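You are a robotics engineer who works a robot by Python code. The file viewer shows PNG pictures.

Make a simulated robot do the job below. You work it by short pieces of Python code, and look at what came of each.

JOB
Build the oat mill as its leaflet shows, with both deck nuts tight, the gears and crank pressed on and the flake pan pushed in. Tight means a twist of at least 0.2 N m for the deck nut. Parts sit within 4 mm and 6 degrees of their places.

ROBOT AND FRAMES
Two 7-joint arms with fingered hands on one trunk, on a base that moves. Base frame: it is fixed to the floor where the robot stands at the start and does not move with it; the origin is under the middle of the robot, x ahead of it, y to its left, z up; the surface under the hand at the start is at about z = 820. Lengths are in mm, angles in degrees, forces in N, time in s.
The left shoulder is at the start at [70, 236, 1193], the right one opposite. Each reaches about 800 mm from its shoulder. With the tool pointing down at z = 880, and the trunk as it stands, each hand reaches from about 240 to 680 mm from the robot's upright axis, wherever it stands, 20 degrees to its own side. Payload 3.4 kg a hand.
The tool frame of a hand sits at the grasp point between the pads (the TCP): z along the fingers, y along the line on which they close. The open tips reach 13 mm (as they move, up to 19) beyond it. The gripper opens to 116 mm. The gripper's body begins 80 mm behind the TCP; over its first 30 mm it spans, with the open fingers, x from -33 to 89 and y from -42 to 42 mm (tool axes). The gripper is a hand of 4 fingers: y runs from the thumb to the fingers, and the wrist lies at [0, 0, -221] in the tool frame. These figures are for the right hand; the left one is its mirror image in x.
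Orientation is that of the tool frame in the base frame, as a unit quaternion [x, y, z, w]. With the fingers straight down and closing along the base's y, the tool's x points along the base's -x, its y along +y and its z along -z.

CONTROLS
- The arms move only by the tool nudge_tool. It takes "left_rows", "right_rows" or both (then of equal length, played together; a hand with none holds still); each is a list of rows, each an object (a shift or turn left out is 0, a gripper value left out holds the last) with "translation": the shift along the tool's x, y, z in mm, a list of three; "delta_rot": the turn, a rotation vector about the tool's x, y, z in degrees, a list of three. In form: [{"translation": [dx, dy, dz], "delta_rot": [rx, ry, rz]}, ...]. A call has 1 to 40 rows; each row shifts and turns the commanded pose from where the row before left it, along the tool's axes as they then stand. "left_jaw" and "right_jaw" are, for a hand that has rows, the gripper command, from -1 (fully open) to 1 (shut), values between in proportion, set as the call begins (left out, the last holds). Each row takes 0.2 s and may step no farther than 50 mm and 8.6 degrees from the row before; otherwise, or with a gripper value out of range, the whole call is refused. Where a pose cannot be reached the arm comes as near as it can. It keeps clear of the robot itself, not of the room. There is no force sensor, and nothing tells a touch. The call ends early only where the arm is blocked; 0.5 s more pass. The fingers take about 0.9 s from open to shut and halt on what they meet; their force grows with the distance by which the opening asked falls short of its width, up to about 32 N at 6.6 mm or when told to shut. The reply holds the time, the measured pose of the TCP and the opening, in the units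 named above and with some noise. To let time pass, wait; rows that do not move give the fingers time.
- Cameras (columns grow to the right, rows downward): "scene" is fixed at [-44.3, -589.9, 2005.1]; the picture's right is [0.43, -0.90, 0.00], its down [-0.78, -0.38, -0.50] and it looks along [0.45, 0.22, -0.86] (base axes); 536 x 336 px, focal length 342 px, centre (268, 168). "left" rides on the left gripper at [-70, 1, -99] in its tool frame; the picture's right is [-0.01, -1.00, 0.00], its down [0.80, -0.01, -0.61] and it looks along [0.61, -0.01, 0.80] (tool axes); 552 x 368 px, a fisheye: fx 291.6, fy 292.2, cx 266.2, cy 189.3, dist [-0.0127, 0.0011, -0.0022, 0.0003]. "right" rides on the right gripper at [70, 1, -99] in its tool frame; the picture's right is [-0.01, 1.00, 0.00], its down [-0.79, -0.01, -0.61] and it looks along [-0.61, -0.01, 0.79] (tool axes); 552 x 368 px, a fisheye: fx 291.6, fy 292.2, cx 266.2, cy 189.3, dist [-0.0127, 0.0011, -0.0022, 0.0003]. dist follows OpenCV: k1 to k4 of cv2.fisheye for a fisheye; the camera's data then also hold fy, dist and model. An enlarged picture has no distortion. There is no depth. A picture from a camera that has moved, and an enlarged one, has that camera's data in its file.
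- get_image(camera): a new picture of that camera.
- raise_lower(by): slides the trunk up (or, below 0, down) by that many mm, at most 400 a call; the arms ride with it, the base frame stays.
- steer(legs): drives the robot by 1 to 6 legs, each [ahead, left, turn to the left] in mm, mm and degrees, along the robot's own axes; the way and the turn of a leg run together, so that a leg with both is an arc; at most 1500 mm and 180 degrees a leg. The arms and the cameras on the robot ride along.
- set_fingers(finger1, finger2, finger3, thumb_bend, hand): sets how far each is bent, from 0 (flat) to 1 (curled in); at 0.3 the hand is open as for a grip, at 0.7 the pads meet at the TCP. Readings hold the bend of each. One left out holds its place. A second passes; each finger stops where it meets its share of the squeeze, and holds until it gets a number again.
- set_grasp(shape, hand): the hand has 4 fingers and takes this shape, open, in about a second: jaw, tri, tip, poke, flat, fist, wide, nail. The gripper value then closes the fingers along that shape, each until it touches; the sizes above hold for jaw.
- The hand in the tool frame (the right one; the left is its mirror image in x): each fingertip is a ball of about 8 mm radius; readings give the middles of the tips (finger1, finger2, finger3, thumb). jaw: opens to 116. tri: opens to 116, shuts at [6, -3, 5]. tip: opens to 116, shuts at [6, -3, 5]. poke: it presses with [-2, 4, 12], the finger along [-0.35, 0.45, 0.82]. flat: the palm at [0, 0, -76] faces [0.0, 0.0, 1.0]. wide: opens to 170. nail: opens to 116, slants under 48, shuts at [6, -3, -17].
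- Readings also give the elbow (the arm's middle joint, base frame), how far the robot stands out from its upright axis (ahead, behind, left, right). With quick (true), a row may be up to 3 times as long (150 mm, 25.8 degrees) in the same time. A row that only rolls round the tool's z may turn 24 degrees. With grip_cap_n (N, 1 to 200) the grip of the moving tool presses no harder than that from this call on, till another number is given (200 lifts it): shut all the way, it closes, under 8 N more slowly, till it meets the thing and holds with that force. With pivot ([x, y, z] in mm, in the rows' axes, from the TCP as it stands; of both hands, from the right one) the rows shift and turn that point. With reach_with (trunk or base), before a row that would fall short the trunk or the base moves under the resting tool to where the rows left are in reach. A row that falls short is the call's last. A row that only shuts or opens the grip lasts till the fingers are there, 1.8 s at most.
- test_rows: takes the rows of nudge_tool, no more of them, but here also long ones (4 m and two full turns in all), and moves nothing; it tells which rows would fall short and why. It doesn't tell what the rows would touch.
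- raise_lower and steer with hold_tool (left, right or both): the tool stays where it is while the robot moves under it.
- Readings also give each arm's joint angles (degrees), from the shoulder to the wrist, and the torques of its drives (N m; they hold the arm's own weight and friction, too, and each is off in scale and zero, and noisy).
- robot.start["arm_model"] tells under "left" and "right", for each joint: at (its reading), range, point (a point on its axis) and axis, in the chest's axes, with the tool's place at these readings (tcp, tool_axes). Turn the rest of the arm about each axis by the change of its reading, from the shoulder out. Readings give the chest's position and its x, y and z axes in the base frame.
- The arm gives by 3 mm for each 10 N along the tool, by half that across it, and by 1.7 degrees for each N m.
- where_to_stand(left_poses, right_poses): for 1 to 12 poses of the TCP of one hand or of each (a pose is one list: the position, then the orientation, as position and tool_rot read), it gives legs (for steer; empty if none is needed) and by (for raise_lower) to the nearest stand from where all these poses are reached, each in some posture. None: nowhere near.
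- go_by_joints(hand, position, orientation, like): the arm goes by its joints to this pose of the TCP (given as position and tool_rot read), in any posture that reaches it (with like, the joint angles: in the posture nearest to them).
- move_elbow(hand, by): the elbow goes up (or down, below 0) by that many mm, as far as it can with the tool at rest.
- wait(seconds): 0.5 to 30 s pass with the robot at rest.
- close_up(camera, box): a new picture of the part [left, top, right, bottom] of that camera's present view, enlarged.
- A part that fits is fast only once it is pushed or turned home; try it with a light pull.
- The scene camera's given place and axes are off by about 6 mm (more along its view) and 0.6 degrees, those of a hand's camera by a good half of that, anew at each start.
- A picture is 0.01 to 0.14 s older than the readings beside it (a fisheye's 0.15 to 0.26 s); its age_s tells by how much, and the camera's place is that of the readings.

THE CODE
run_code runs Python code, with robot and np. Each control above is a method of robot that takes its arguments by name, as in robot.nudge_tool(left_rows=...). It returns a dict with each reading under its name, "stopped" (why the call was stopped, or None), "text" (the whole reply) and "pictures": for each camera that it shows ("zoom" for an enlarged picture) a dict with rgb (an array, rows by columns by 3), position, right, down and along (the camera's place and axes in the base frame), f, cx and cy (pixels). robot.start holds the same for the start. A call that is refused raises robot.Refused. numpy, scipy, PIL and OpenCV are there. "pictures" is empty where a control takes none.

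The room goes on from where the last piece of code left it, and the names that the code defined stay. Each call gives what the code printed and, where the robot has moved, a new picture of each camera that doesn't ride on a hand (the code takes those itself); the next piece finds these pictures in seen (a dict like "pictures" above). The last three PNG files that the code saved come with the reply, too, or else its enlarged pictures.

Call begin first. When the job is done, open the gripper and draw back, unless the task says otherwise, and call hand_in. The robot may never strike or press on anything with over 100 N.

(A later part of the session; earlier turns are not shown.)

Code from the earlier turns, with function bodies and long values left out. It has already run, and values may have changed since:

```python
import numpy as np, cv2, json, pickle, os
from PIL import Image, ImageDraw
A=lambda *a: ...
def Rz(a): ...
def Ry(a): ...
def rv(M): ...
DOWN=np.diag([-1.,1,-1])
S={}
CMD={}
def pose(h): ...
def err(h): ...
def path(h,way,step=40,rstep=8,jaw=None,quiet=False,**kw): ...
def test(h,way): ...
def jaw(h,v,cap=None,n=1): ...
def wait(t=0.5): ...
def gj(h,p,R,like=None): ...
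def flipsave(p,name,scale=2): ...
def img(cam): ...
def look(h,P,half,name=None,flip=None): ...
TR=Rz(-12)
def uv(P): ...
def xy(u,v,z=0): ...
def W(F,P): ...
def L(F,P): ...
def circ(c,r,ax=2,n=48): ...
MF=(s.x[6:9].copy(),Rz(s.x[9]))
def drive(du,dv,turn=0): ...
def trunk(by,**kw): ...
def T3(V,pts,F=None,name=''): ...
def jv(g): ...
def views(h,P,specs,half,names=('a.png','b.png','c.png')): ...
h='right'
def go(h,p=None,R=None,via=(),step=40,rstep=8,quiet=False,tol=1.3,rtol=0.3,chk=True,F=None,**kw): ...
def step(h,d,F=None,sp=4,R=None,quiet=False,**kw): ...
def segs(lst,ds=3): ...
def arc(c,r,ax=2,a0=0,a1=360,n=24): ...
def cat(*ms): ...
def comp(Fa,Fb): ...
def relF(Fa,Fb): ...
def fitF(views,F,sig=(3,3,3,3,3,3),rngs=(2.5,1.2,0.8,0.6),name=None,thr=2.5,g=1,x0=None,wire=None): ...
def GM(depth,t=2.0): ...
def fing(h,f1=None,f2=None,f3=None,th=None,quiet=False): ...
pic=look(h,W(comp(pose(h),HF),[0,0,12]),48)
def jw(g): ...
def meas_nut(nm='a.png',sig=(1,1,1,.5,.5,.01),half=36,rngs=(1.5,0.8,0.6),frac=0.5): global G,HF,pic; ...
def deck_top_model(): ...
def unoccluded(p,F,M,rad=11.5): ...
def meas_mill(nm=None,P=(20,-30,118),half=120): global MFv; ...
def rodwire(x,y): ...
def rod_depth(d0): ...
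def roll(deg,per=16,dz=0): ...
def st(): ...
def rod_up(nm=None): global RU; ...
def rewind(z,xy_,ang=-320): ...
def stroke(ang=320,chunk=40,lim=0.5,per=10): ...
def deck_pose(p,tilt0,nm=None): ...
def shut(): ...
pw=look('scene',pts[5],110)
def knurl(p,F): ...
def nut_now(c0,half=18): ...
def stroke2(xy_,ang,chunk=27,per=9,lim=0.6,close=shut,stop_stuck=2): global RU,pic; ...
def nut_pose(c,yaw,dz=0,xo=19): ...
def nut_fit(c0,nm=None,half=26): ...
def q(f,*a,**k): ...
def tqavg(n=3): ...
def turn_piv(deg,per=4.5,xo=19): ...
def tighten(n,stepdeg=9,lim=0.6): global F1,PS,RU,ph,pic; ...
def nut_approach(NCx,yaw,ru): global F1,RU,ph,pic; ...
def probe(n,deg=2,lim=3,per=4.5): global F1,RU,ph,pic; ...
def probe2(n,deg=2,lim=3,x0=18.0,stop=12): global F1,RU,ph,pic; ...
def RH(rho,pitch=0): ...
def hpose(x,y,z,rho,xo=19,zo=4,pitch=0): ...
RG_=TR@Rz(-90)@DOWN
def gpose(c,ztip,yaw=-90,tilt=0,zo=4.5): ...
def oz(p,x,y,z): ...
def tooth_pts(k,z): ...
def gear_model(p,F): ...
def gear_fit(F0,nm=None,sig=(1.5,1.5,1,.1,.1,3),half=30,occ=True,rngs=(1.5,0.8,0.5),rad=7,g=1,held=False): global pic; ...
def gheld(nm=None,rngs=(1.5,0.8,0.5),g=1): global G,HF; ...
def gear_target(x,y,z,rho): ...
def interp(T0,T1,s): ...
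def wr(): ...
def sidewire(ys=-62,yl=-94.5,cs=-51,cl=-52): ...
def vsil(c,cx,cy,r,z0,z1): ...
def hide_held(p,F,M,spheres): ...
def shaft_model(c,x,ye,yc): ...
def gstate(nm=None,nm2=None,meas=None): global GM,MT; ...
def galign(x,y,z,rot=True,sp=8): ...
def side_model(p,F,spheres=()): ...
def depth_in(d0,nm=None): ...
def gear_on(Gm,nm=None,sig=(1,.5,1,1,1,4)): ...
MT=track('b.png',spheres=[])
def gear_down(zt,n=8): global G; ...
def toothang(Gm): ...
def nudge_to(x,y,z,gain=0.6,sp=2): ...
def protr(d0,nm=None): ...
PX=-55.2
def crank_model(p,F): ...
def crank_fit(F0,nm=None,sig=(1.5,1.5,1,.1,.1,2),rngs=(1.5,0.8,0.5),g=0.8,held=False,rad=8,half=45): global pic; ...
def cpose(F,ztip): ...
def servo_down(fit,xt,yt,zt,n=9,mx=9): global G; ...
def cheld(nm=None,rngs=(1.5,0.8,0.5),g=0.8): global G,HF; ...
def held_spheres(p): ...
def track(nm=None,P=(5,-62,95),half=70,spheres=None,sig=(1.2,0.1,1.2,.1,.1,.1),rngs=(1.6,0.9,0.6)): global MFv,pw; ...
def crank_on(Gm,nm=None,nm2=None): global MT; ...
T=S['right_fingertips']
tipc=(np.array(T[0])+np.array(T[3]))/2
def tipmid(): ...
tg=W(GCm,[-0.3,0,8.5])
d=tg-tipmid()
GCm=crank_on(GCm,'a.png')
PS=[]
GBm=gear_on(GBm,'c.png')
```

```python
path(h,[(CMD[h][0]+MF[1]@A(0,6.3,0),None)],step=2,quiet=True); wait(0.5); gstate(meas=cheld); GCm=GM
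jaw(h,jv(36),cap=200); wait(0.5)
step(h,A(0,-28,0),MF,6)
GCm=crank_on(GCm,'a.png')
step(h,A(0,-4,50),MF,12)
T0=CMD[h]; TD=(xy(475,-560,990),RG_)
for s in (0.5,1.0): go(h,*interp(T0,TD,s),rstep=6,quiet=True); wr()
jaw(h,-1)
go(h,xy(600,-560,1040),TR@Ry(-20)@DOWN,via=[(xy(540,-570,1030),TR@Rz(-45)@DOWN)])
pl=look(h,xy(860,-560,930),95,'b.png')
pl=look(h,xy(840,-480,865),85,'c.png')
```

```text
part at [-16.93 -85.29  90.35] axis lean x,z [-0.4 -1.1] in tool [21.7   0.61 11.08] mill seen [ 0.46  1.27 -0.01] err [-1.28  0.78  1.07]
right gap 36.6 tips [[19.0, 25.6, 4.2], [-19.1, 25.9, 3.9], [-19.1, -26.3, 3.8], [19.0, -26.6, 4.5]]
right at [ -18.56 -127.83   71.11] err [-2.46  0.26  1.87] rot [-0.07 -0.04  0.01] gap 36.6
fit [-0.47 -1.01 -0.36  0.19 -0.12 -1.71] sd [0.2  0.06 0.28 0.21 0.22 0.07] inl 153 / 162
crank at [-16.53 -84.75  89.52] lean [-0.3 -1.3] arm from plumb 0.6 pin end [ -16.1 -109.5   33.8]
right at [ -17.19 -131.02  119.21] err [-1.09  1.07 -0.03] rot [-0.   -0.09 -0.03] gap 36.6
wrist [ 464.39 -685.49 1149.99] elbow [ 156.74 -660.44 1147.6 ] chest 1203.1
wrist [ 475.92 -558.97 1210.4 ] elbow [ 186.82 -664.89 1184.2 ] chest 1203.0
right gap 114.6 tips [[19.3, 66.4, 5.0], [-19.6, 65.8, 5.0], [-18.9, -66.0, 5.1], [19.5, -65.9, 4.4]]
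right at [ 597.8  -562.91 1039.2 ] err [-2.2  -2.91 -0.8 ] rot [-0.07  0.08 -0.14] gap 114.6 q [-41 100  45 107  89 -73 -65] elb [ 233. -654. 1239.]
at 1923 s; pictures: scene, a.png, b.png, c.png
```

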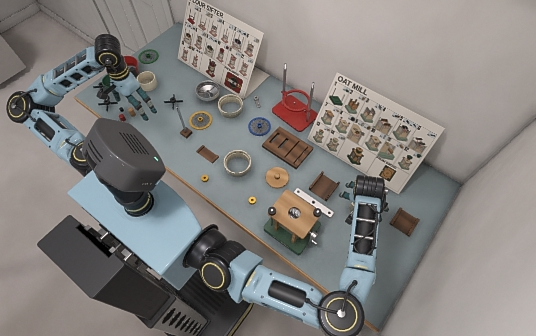

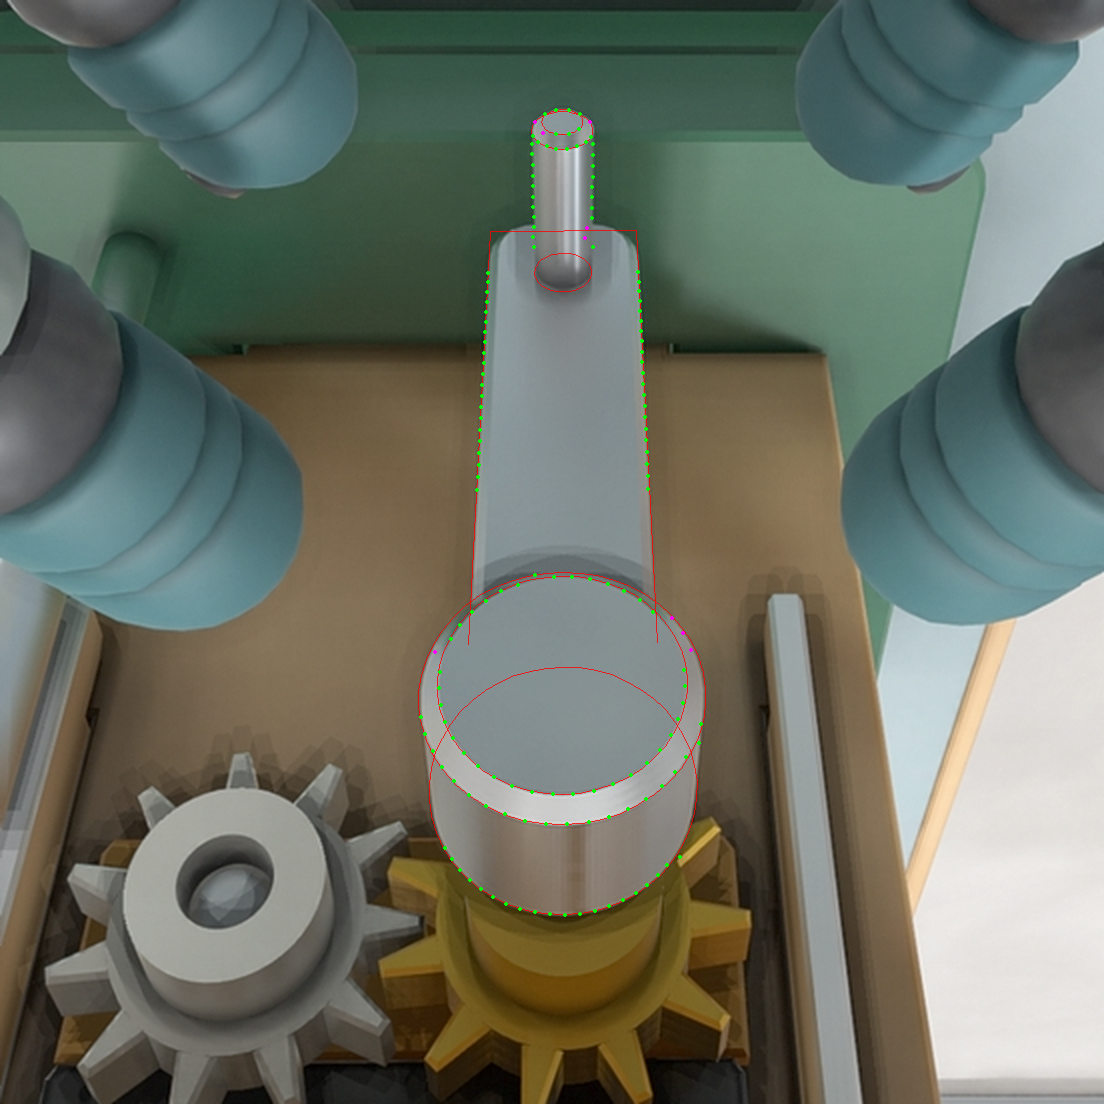

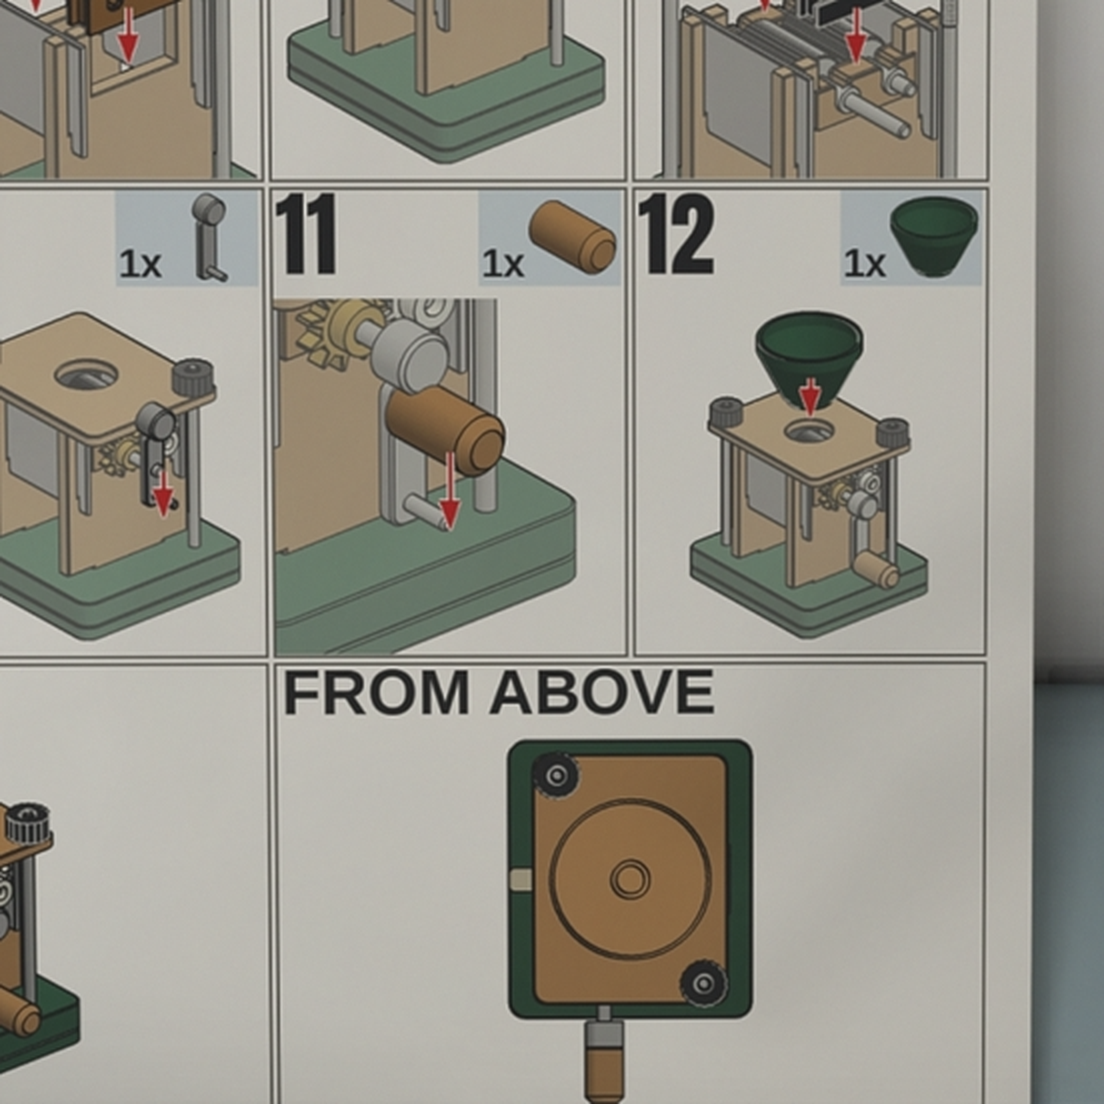

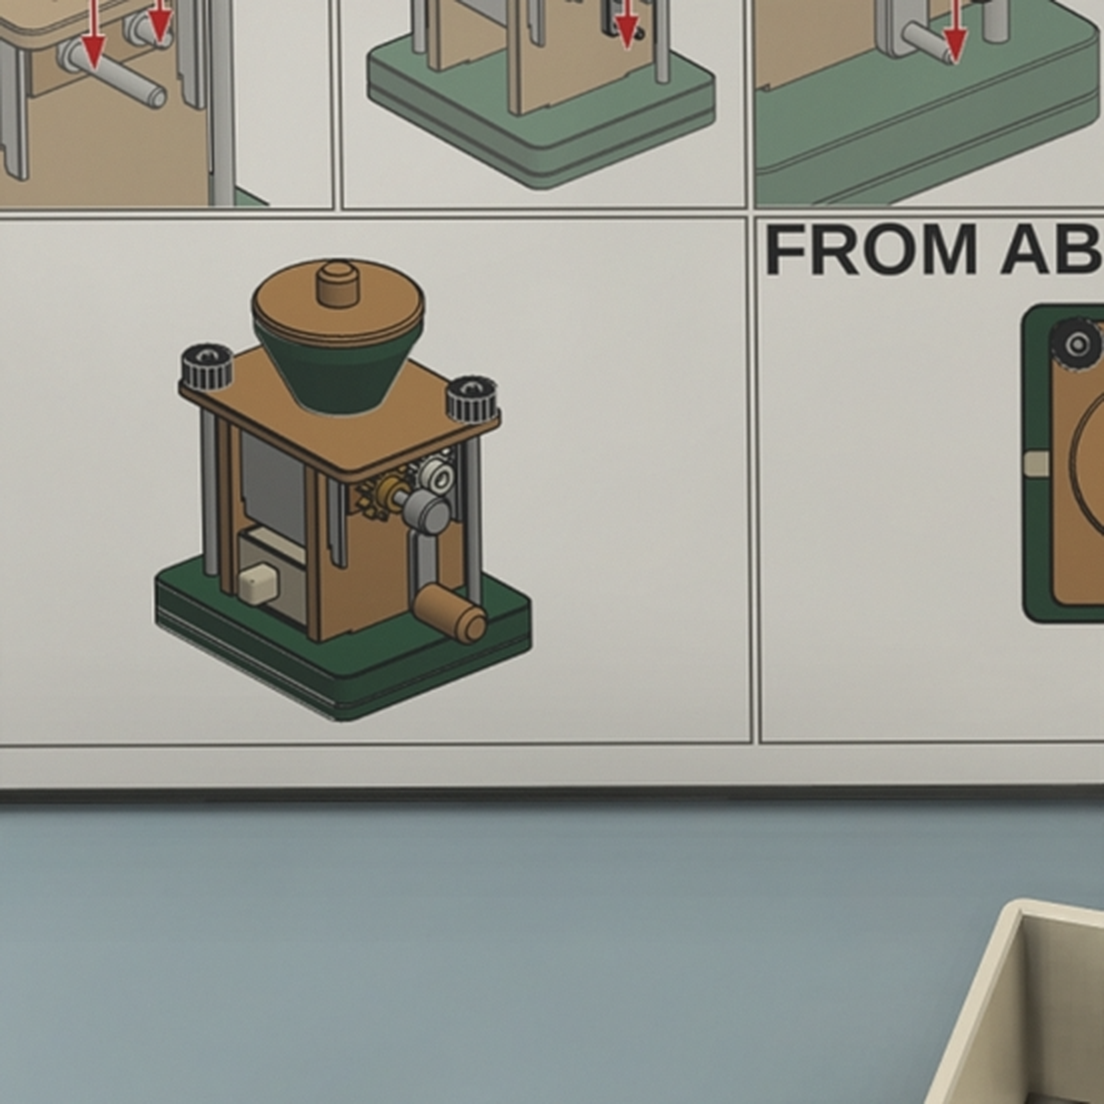

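```python
go(h,xy(520,-520,1090),TR@DOWN)
trunk(110)
go(h,xy(450,-400,1190),TR@DOWN)
print(S['stands out'],S['right_joint angles'])
pl_=img('left'); flipsave(pl_,'a.png')
print(rv(TR.T@pose('left')[1]@DOWN.T))
ps=img('scene'); Image.fromarray(ps['rgb']).resize((1608,1008),Image.LANCZOS).save('b.png')
```

```text
right at [ 519.89 -518.64 1089.6 ] err [-0.11  1.36 -0.4 ] rot [-0.09  0.24  0.18] gap 114.6 q [-38 105  51 109 105 -97 -60] elb [ 243. -648. 1267.]
chest [ 104.27 -155.31 1315.2 ] right [ 518.86 -517.63 1200.  ] left [ 405.83  208.43 1239.6 ]
right at [ 450.79 -398.89 1190.7 ] err [0.79 1.11 0.7 ] rot [-0.11  0.01  0.07] gap 114.6 q [-36 111  53 131 112 -90 -34] elb [ 257. -637. 1404.]
[397.0, 263.0, 577.0, 554.0] [-35.7, 110.9, 52.8, 131.1, 112.5, -89.9, -34.1]
[   0.38   -0.14 -179.48]
at 1932 s; pictures: scene, a.png, b.png
```

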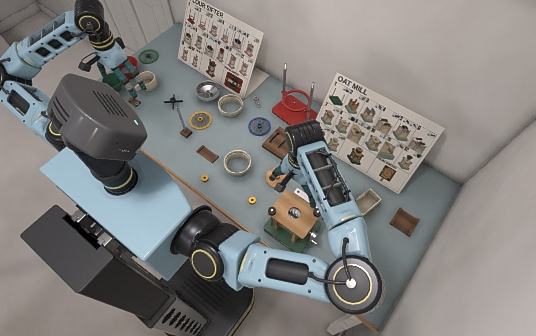

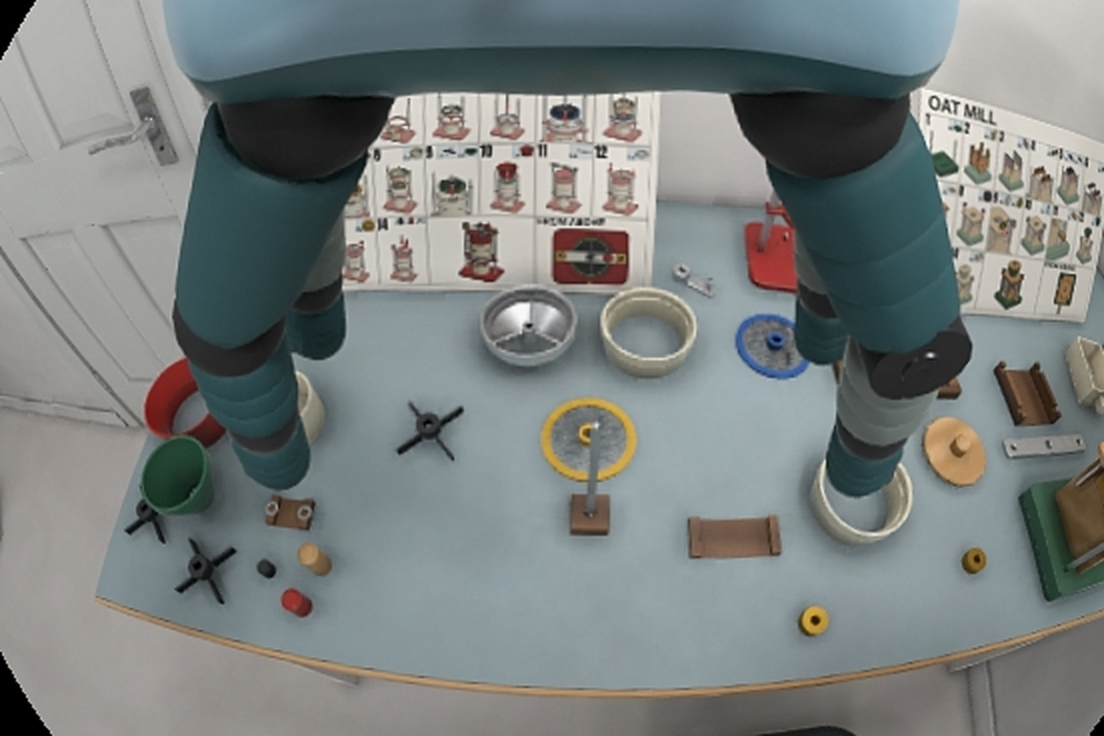

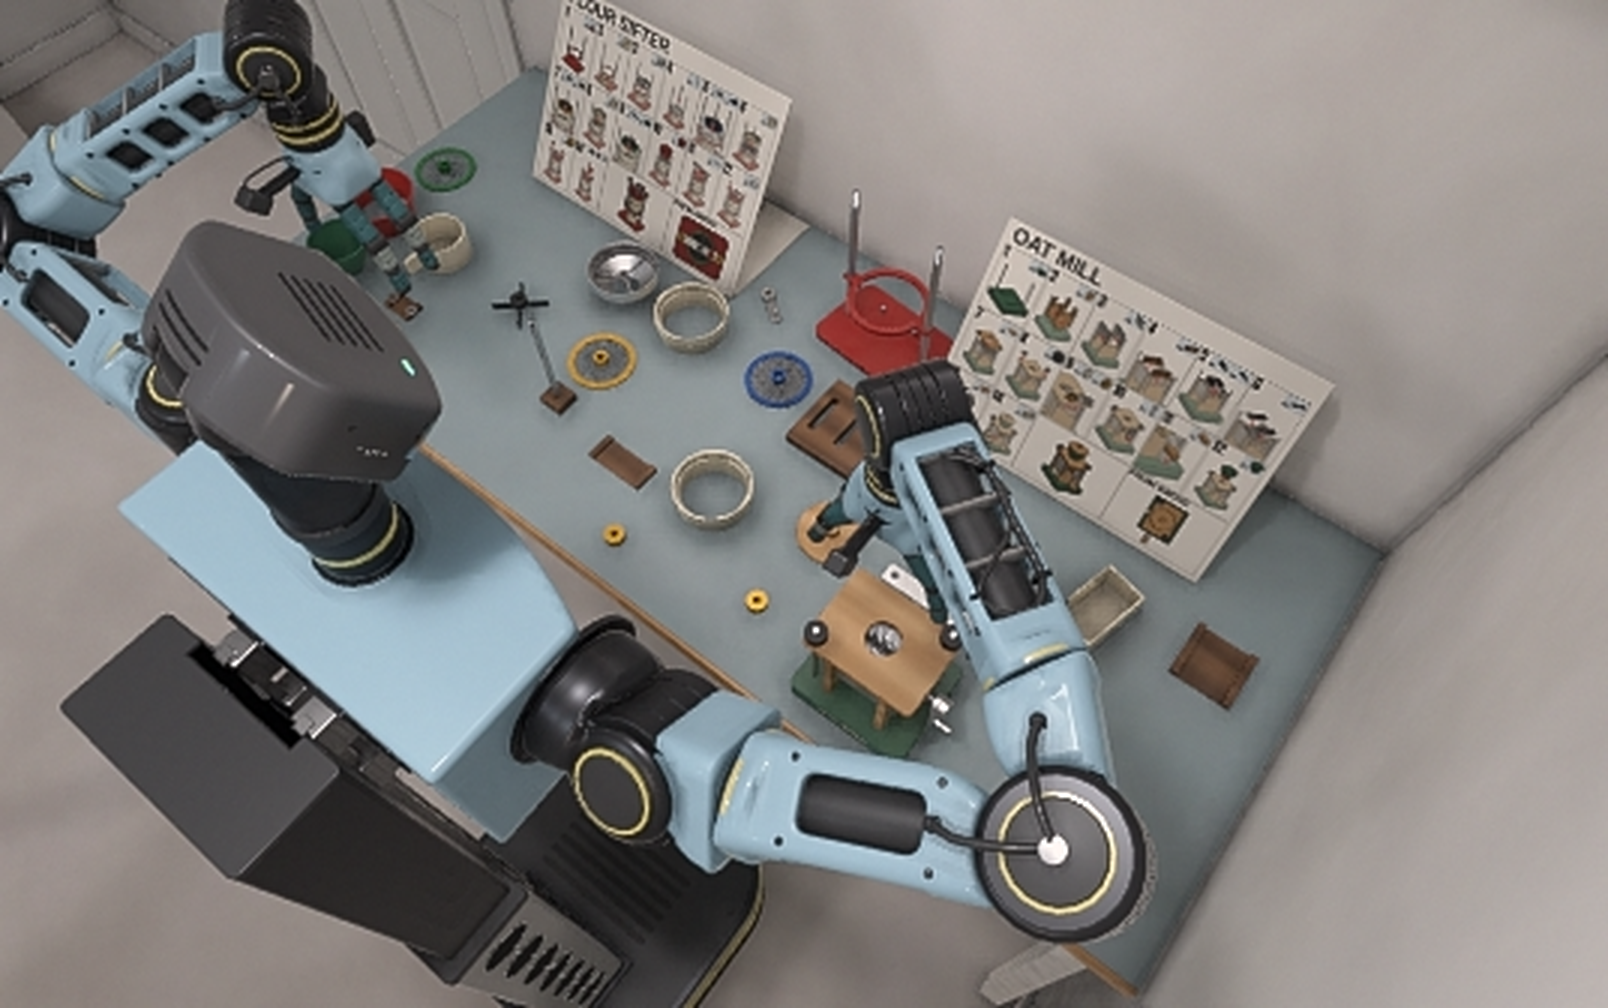

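```python
TL0=CMD['left']
print(S['left_joint angles'],S["left joints allow a turn about the tool's z of"])
Rl=TR@Rz(80)@Ry(-15)@DOWN@Rz(180)
print(test('left',[(xy(390,260,1240),Rl)]))
go('left',xy(390,260,1240),Rl)
pl_=img('left'); flipsave(pl_,'a.png')
```

```text
[90.6, 95.3, -59.4, 129.2, -69.3, 113.5, 128.5] [300.0, -40.0]
left hand would fall short: row 9, 10 (row 9: joint 2, 7 at its end (1 is at the shoulder); short by 1.0 mm and 3.0 degrees; another posture of the arm reaches the last pose; with reach_with the robot looks for a place from which the rows are in reach)
left fingertips at the last pose, as now bent (base frame): [[488.0, 133.0, 1231.0], [502.0, 167.0, 1241.0], [380.0, 217.0, 1240.0], [366.0, 183.0, 1230.0]]
Traceback (most recent call last):
  File "code247", line 5, in <module>
    go('left',xy(390,260,1240),Rl)
    ~~^^^^^^^^^^^^^^^^^^^^^^^^^^^^
RuntimeError: unreachable: left hand would fall short: row 9, 10 (row 9: joint 2, 7 at its end (1 is at the shoulder); short by 1.0 mm and 3.0 degrees; another posture of the arm reaches the last pose; with reach_with the robot looks for a place from which the rows are in reach)
left fingertips at the last pose, as now bent (base frame): [[488.0, 133.0, 1231.0], [502.0, 167.0, 1241.0], [380.0, 217.0, 1240.0], [366.0, 183.0,
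at 1932 s; pictures: scene
```

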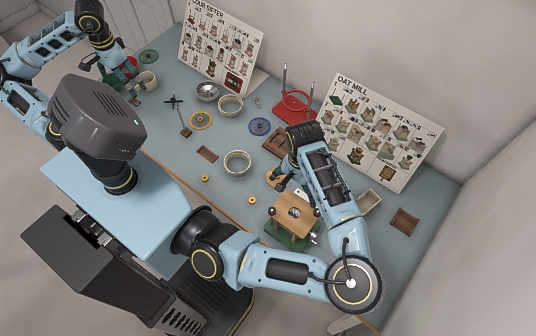

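```python
go(h,xy(470,-330,1190),TR@Rz(95)@Ry(-20)@DOWN)
pr=img(h); flipsave(pr,'a.png')
go('left',xy(400,210,1240),TR@Rz(35)@DOWN@Rz(180))
pl_=img('left'); flipsave(pl_,'b.png')
go('left',*TL0)
```

```text
right at [ 469.77 -331.88 1188.9 ] err [-0.23 -1.88 -1.1 ] rot [ 0.06 -0.16  0.39] gap 114.6 q [ -48  111   62  126  121  -76 -133] elb [ 275. -636. 1385.]
left at [ 398.98  209.43 1239.  ] err [-1.02 -0.57 -1.  ] rot [ 0.27 -0.18 -0.04] gap 116.2 q [ 88  96 -57 130 -68 114 163] elb [ 163.  358. 1328.]
left at [ 404.84  207.81 1237.8 ] err [-0.99 -0.62 -1.8 ] rot [0.01 0.11 0.11] gap 116.2 q [ 87  95 -56 129 -69 113 129] elb [ 169.  356. 1330.]
at 1945 s; pictures: scene, a.png, b.png
```

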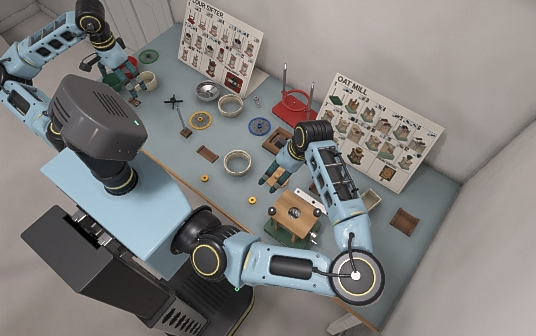

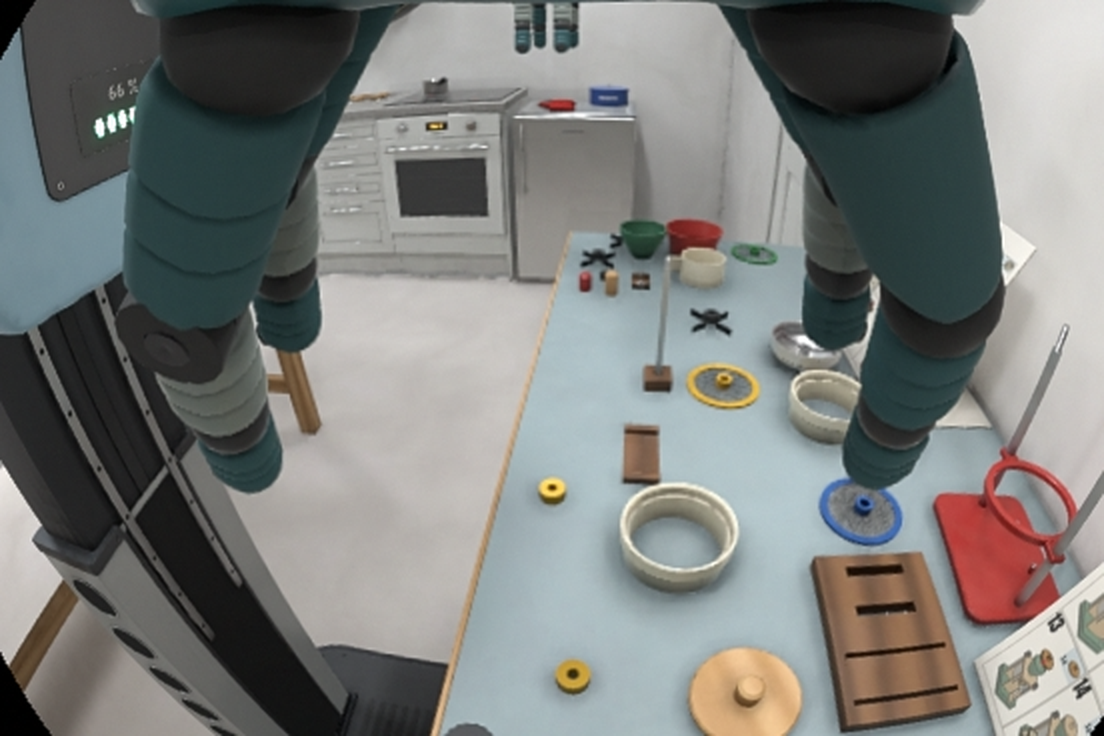

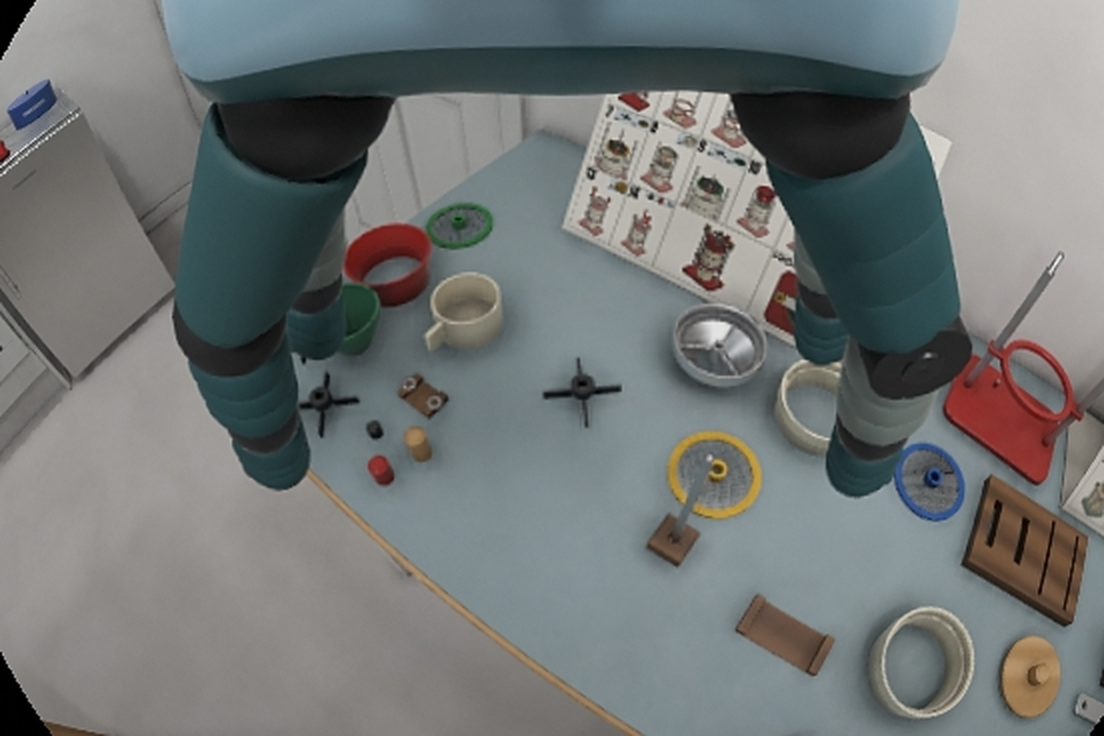

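```python
for nm,(x,y),z in [('chair foot',(310,430),0),('leg',(10,700),0),('fridge',(520,280),0),('oven',(330,272),0),('grip',(611,293),820),('hopper',(642,257),820),('table corner',(570,233),820),('base front',(330,648),250)]:
    print(nm,uv(oz(pr,x,y,z)))
for nm,(x,y),z in [('grip',(421,455),820),('table leg',(410,575),0),('fridge',(72,385),0),('leg?',(20,725),0)]: print(nm,uv(oz(pl_,x,y,z)))
go(h,xy(440,-330,1190),TR@Rz(125)@Ry(-20)@DOWN)
pr=img(h); flipsave(pr,'a.png')
```

```text
chair foot [-564.64  966.62    0.  ]
leg [-1101.14  -377.01     0.  ]
fridge [   6.58 2217.05    0.  ]
oven [-1103.79  2292.75     0.  ]
grip [476.35 449.01 820.  ]
hopper [532.74 610.68 820.  ]
table corner [384.55 727.38 820.  ]
base front [-31.82  43.33 250.  ]
grip [473.48 450.83 820.  ]
table leg [419.96 696.94   0.  ]
fridge [ -24.92 2217.1     0.  ]
leg? [-877.97 1293.75    0.  ]
right at [ 441.61 -330.71 1189.9 ] err [ 1.61 -0.71 -0.1 ] rot [0.21 0.43 0.19] gap 114.6 q [ -50  114   63  124  128  -83 -161] elb [ 288. -628. 1390.]
at 1948 s; pictures: scene, a.png
```

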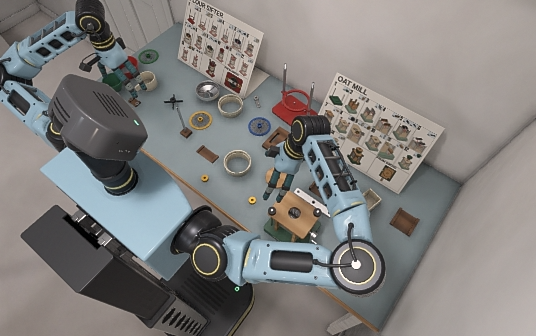

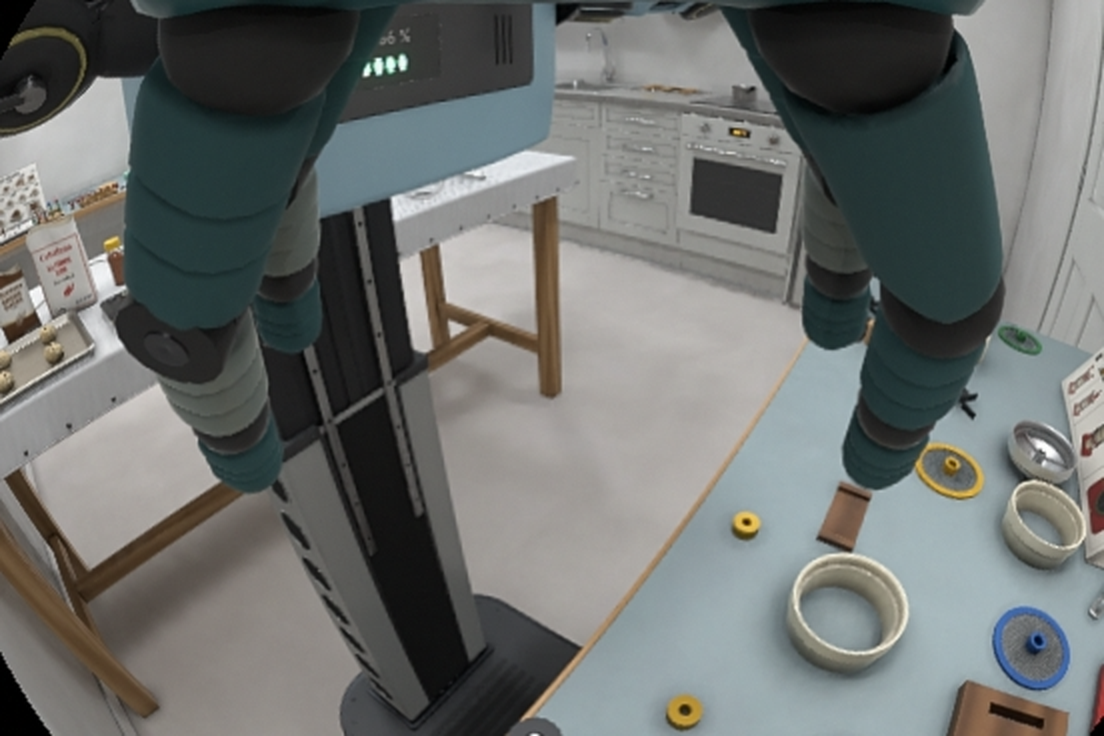

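```python
go(h,xy(470,-400,1190),TR@DOWN)
gj(h,xy(480,-420,1150),TR@DOWN,like=[45,70,-50,120,70,-100,-40]); print(S['right_joint angles'],uv(pose(h)[0]))
drive(0,370); drive(0,370)
GP=xy(475,450,835)
V=views(h,GP,[(20,0,260)],110)
```

```text
right at [ 471.55 -400.41 1189.3 ] err [ 1.55 -0.41 -0.7 ] rot [ 0.1  -0.13 -0.17] gap 114.6 q [-36 115  50 127 113 -87 -36] elb [ 264. -629. 1413.]
right at [ 382.9 -511.  1150.9] err [ 0.71 -0.38  0.9 ] [-0.1   0.13  0.18] q [64.1, 69.4, -50.3, 126.5, 91.7, -107.7, -35.7] elbow [148.3, -683.7, 1278.3]
[64.1, 69.4, -50.3, 126.5, 91.7, -107.7, -35.7] [ 480.78 -420.22 1150.9 ]
robot uv [101.03 216.33] -12.1 stands out [427.0, 263.0, 577.0, 556.0] right [ 478.23  -50.88 1150.  ] left [ 405.43  577.31 1238.3 ]
robot uv [102.58 582.76] -11.7 stands out [427.0, 263.0, 577.0, 556.0] right [ 480.63  318.28 1150.9 ] left [ 404.14  944.57 1238.2 ]
right at [453.49 443.07 979.6 ] err [-0.78 -0.16  0.35] rot [ 0.12 -0.11 -0.09] gap 114.6 q [ 49  48 -71 126  61 -94 -38] elb [ 335.  161. 1191.]
at 1966 s; pictures: scene, a.png
```

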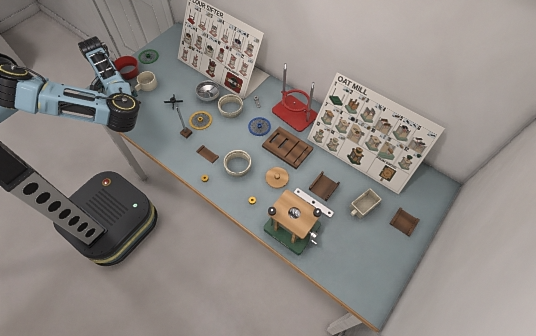

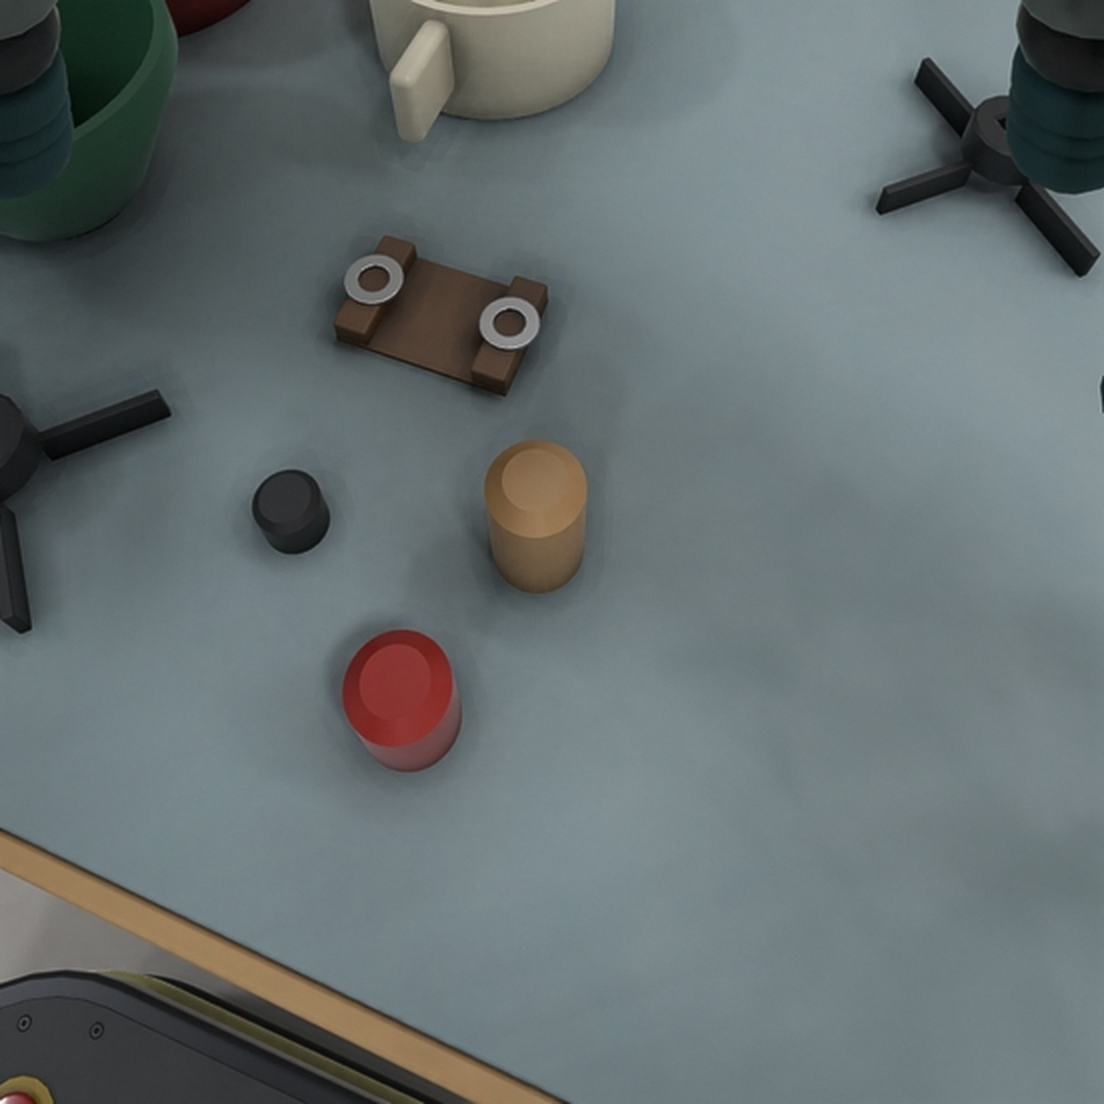

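```python
V0=V[0]
c=oz(V0,535,478,860); print(uv(c),uv(oz(V0,395,680,855)),uv(oz(V0,284,494,840)))
GP=A(c[0],c[1],842)
V=views(h,GP,[(20,0,185),(95,25,180),(55,30,180)],36)
```

```text
[475.8  454.01 860.  ] [430.22 465.96 855.  ] [460.93 510.19 840.  ]
right at [478.   455.23 917.8 ] err [-2.13 -0.6   1.72] rot [ 0.02 -0.23  0.02] gap 114.6 q [ 46  42 -75 113  55 -87 -43] elb [ 338.  185. 1167.]
right at [476.79 430.13 908.9 ] err [-0.86 -0.47  1.27] rot [ 0.06  0.27 -0.25] gap 114.6 q [  46   61  -78  112   80  -56 -140] elb [ 291.  124. 1212.]
right at [459.9  430.73 904.5 ] err [ 0.96  0.45 -0.83] rot [-0.12  0.21 -0.26] gap 114.6 q [ 32  69 -75 127  43 -42 -79] elb [ 245.  102. 1213.]
at 1977 s; pictures: scene, a.png, b.png, c.png
```

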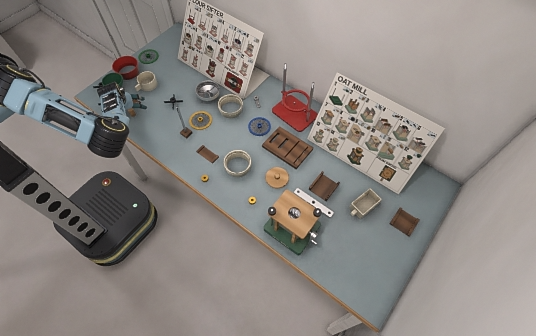

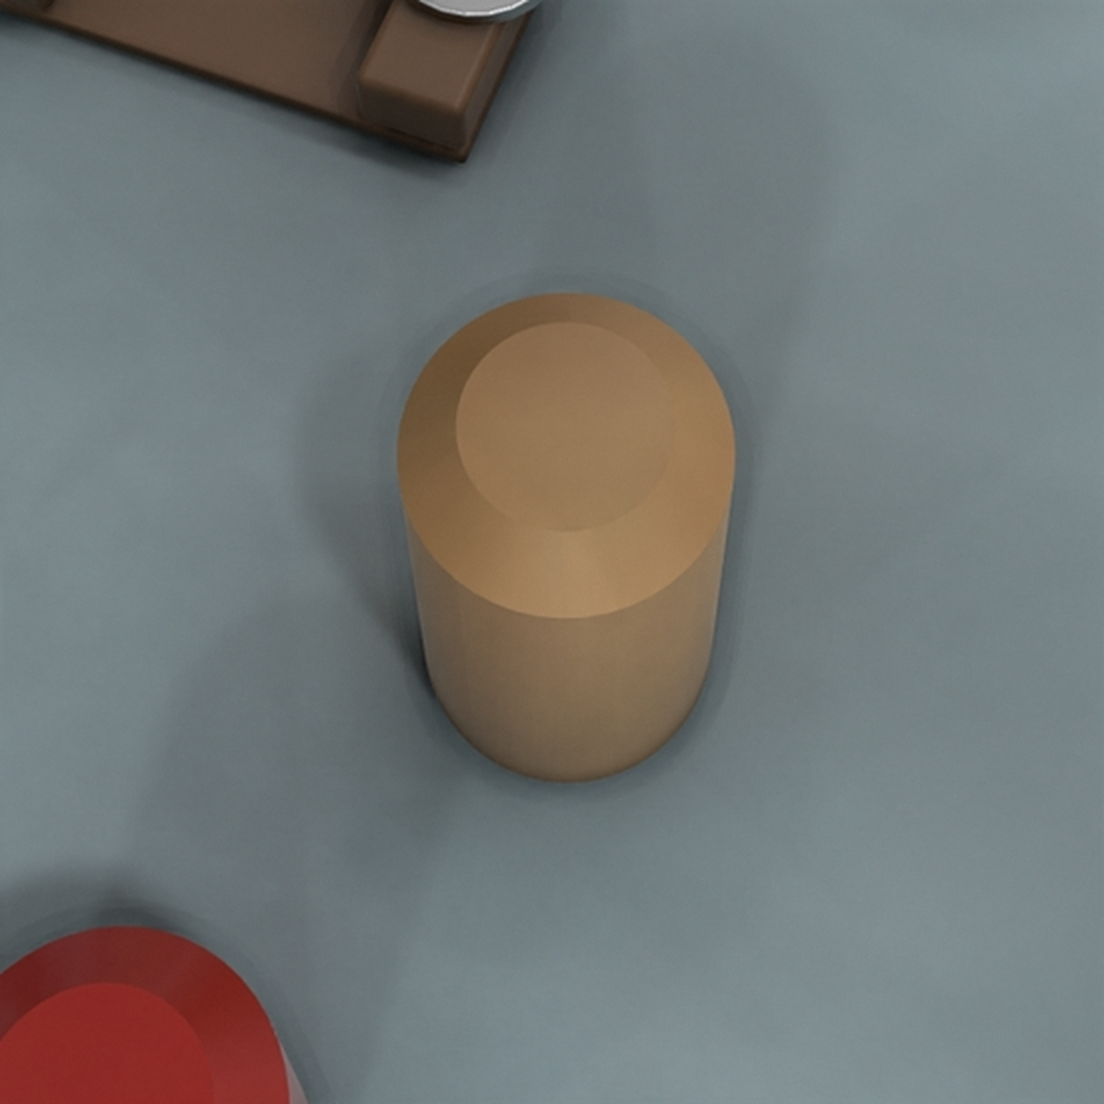

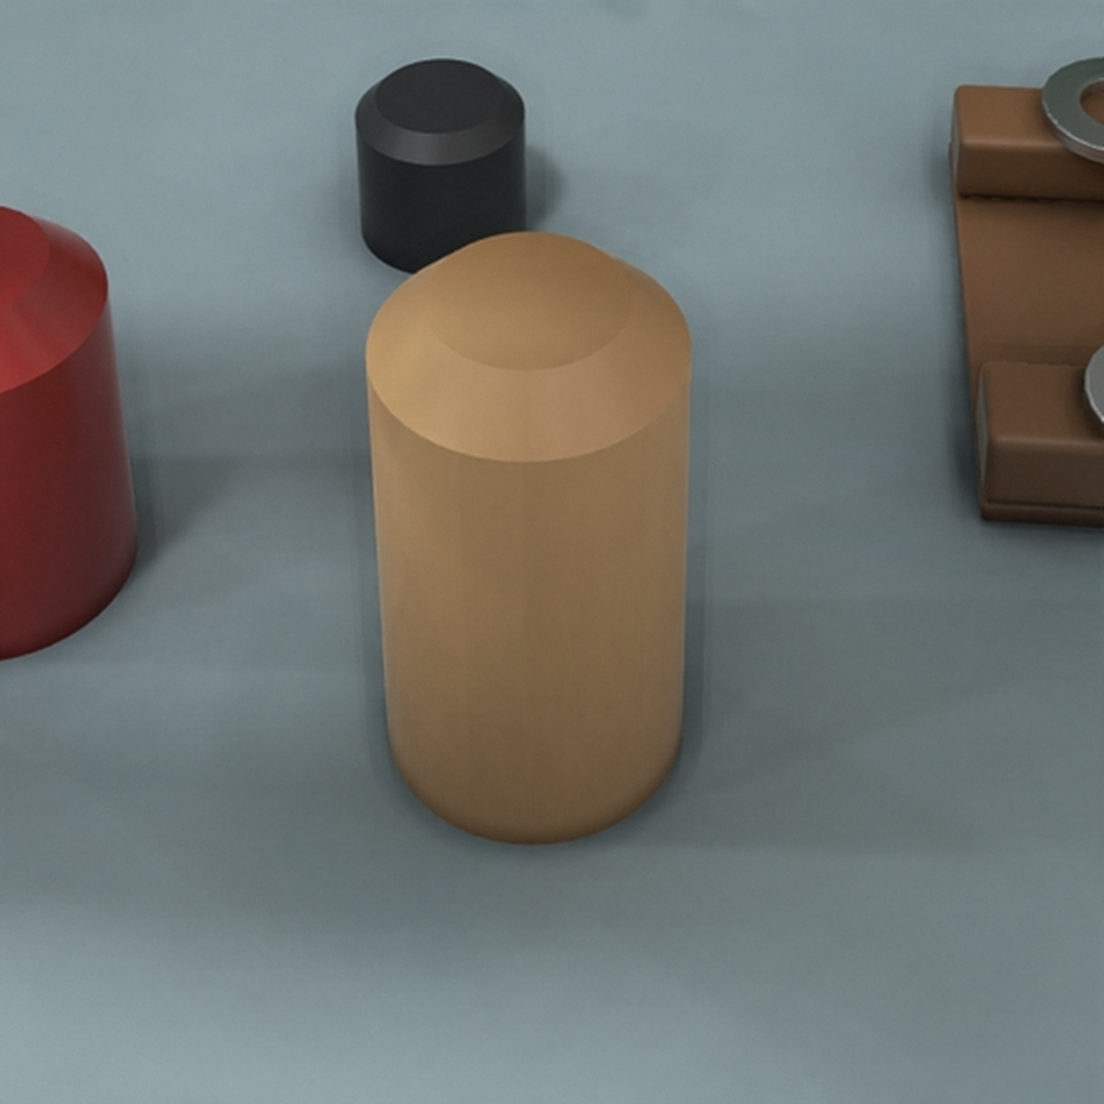

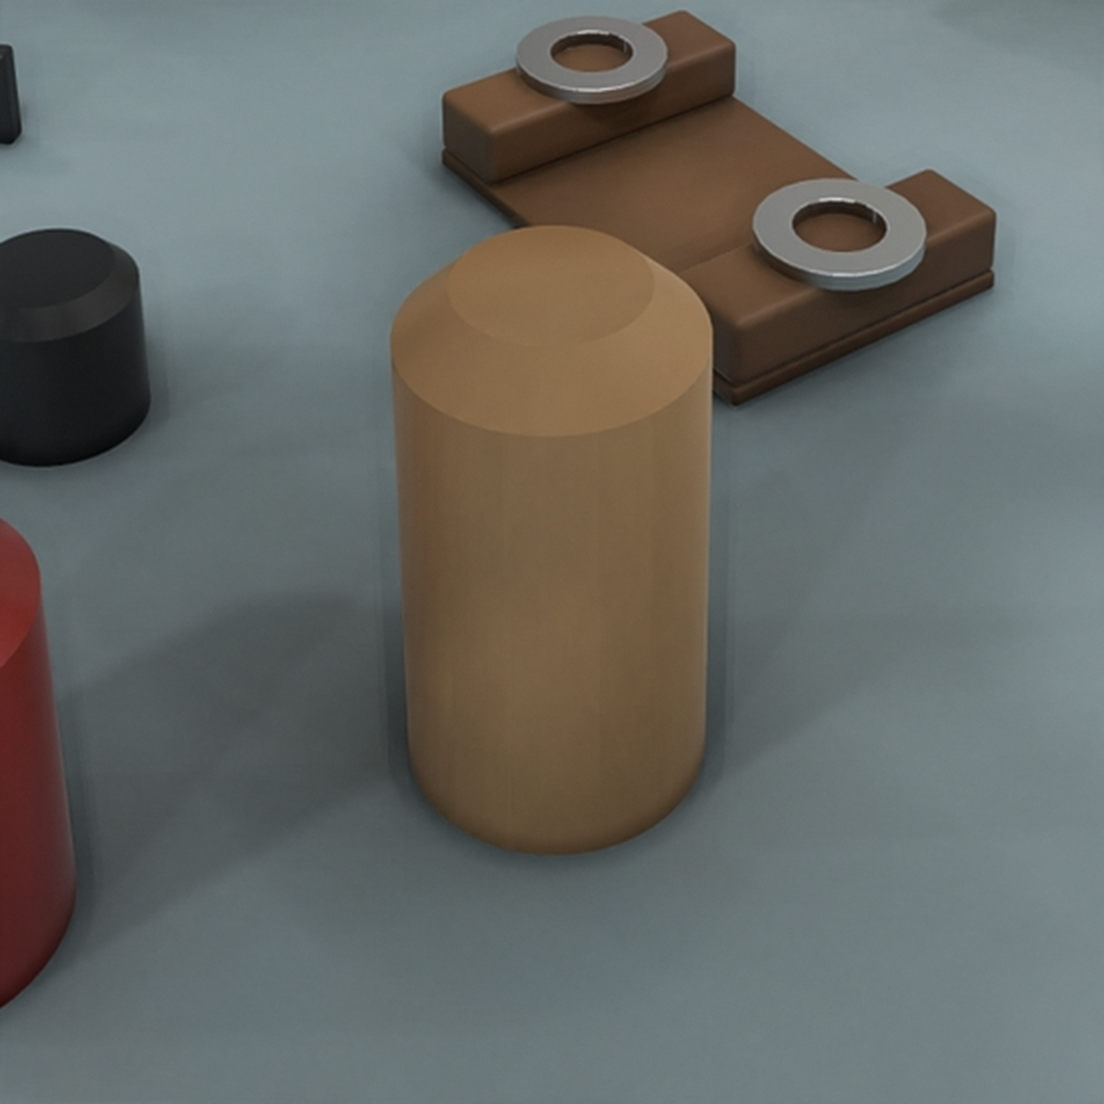

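```python
Tc=T3(V,{0:(566,426),1:(530,300),2:(551,285)},name='top')
Sc=T3(V,{0:(567,455),1:(529,349),2:(552,336)},name='shoulder')
for i,pts,z in [(0,[(398,455),(735,455)],Sc[2]),(0,[(457,426),(676,426)],Tc[2]),(1,[(367,349),(691,349)],Sc[2])]:
    X=[oz(V[i],x,y,z) for x,y in pts]; print(np.linalg.norm(X[0]-X[1]))
GH,GR=41.0,10.0
def grip_wire(): return [circ((0,0,GH),6.5),circ((0,0,GH-3.5),GR),circ((0,0,0),GR)]
def grip_model(p,F):
    c=L(F,p['position']); a=np.degrees(np.arctan2(c[1],c[0]))
    return cat(arc((0,0,GH),6.5,2,0,360,24),arc((0,0,GH-3.5),GR,2,a-100,a+100,24),arc((0,0,0.2),GR,2,a-75,a+75,24),segs(vsil(c,0,0,GR,3,GH-6),ds=1.5))
for GH in (40,41,42):
    F0=(A(Tc[0],Tc[1],Tc[2]-GH),TR); print(GH); F=fitF([(v,grip_model(v,F0)) for v in V],F0,sig=(1,1,1,.1,.1,.01),rngs=(1.5,.8,.5),thr=1.5); print(uv(F[0]))
GH=40; F0=(A(Tc[0],Tc[1],Tc[2]-GH),TR)
for v,nm in zip(V,['a.png','b.png','c.png']): F=fitF([(v,grip_model(v,F0))],F0,sig=(1,1,1,.1,.1,.01),rngs=(1.5,.8,.5),thr=1.5,name=nm,wire=grip_wire()); print(uv(F[0]))
```

```text
top [474.44 452.55 860.55] res [0.77 0.13 0.66]
shoulder [474.3  452.41 856.5 ] res [0.88 0.17 0.75]
21.907584069626775
13.966803327121497
21.796943261681353
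40
fit [-0.84 -0.89  0.41  0.01  0.01  0.  ] sd [0.04 0.05 0.08 0.08 0.08 0.01] inl 169 / 342
[473.6  451.66 820.96]
41
fit [-0.83 -0.83  0.74  0.07 -0.04  0.  ] sd [0.04 0.05 0.07 0.08 0.08 0.01] inl 180 / 348
[473.61 451.73 820.29]
42
fit [-0.83 -0.78  1.13  0.13 -0.05  0.  ] sd [0.04 0.05 0.08 0.08 0.08 0.01] inl 170 / 354
[473.61 451.77 819.69]
fit [-1.95 -0.92  1.67  0.04  0.01 -0.  ] sd [0.21 0.07 0.7  0.09 0.09 0.01] inl 60 / 114
[472.49 451.63 822.22]
fit [-0.58 -1.95  1.36  0.05 -0.04  0.  ] sd [0.09 0.38 0.44 0.1  0.09 0.01] inl 57 / 114
[473.86 450.6  821.91]
fit [-0.87 -2.68  2.5   0.09 -0.02 -0.  ] sd [0.2  0.26 0.29 0.1  0.1  0.01] inl 61 / 114
[473.57 449.88 823.05]
at 1977 s; pictures: a.png, b.png, c.png
```

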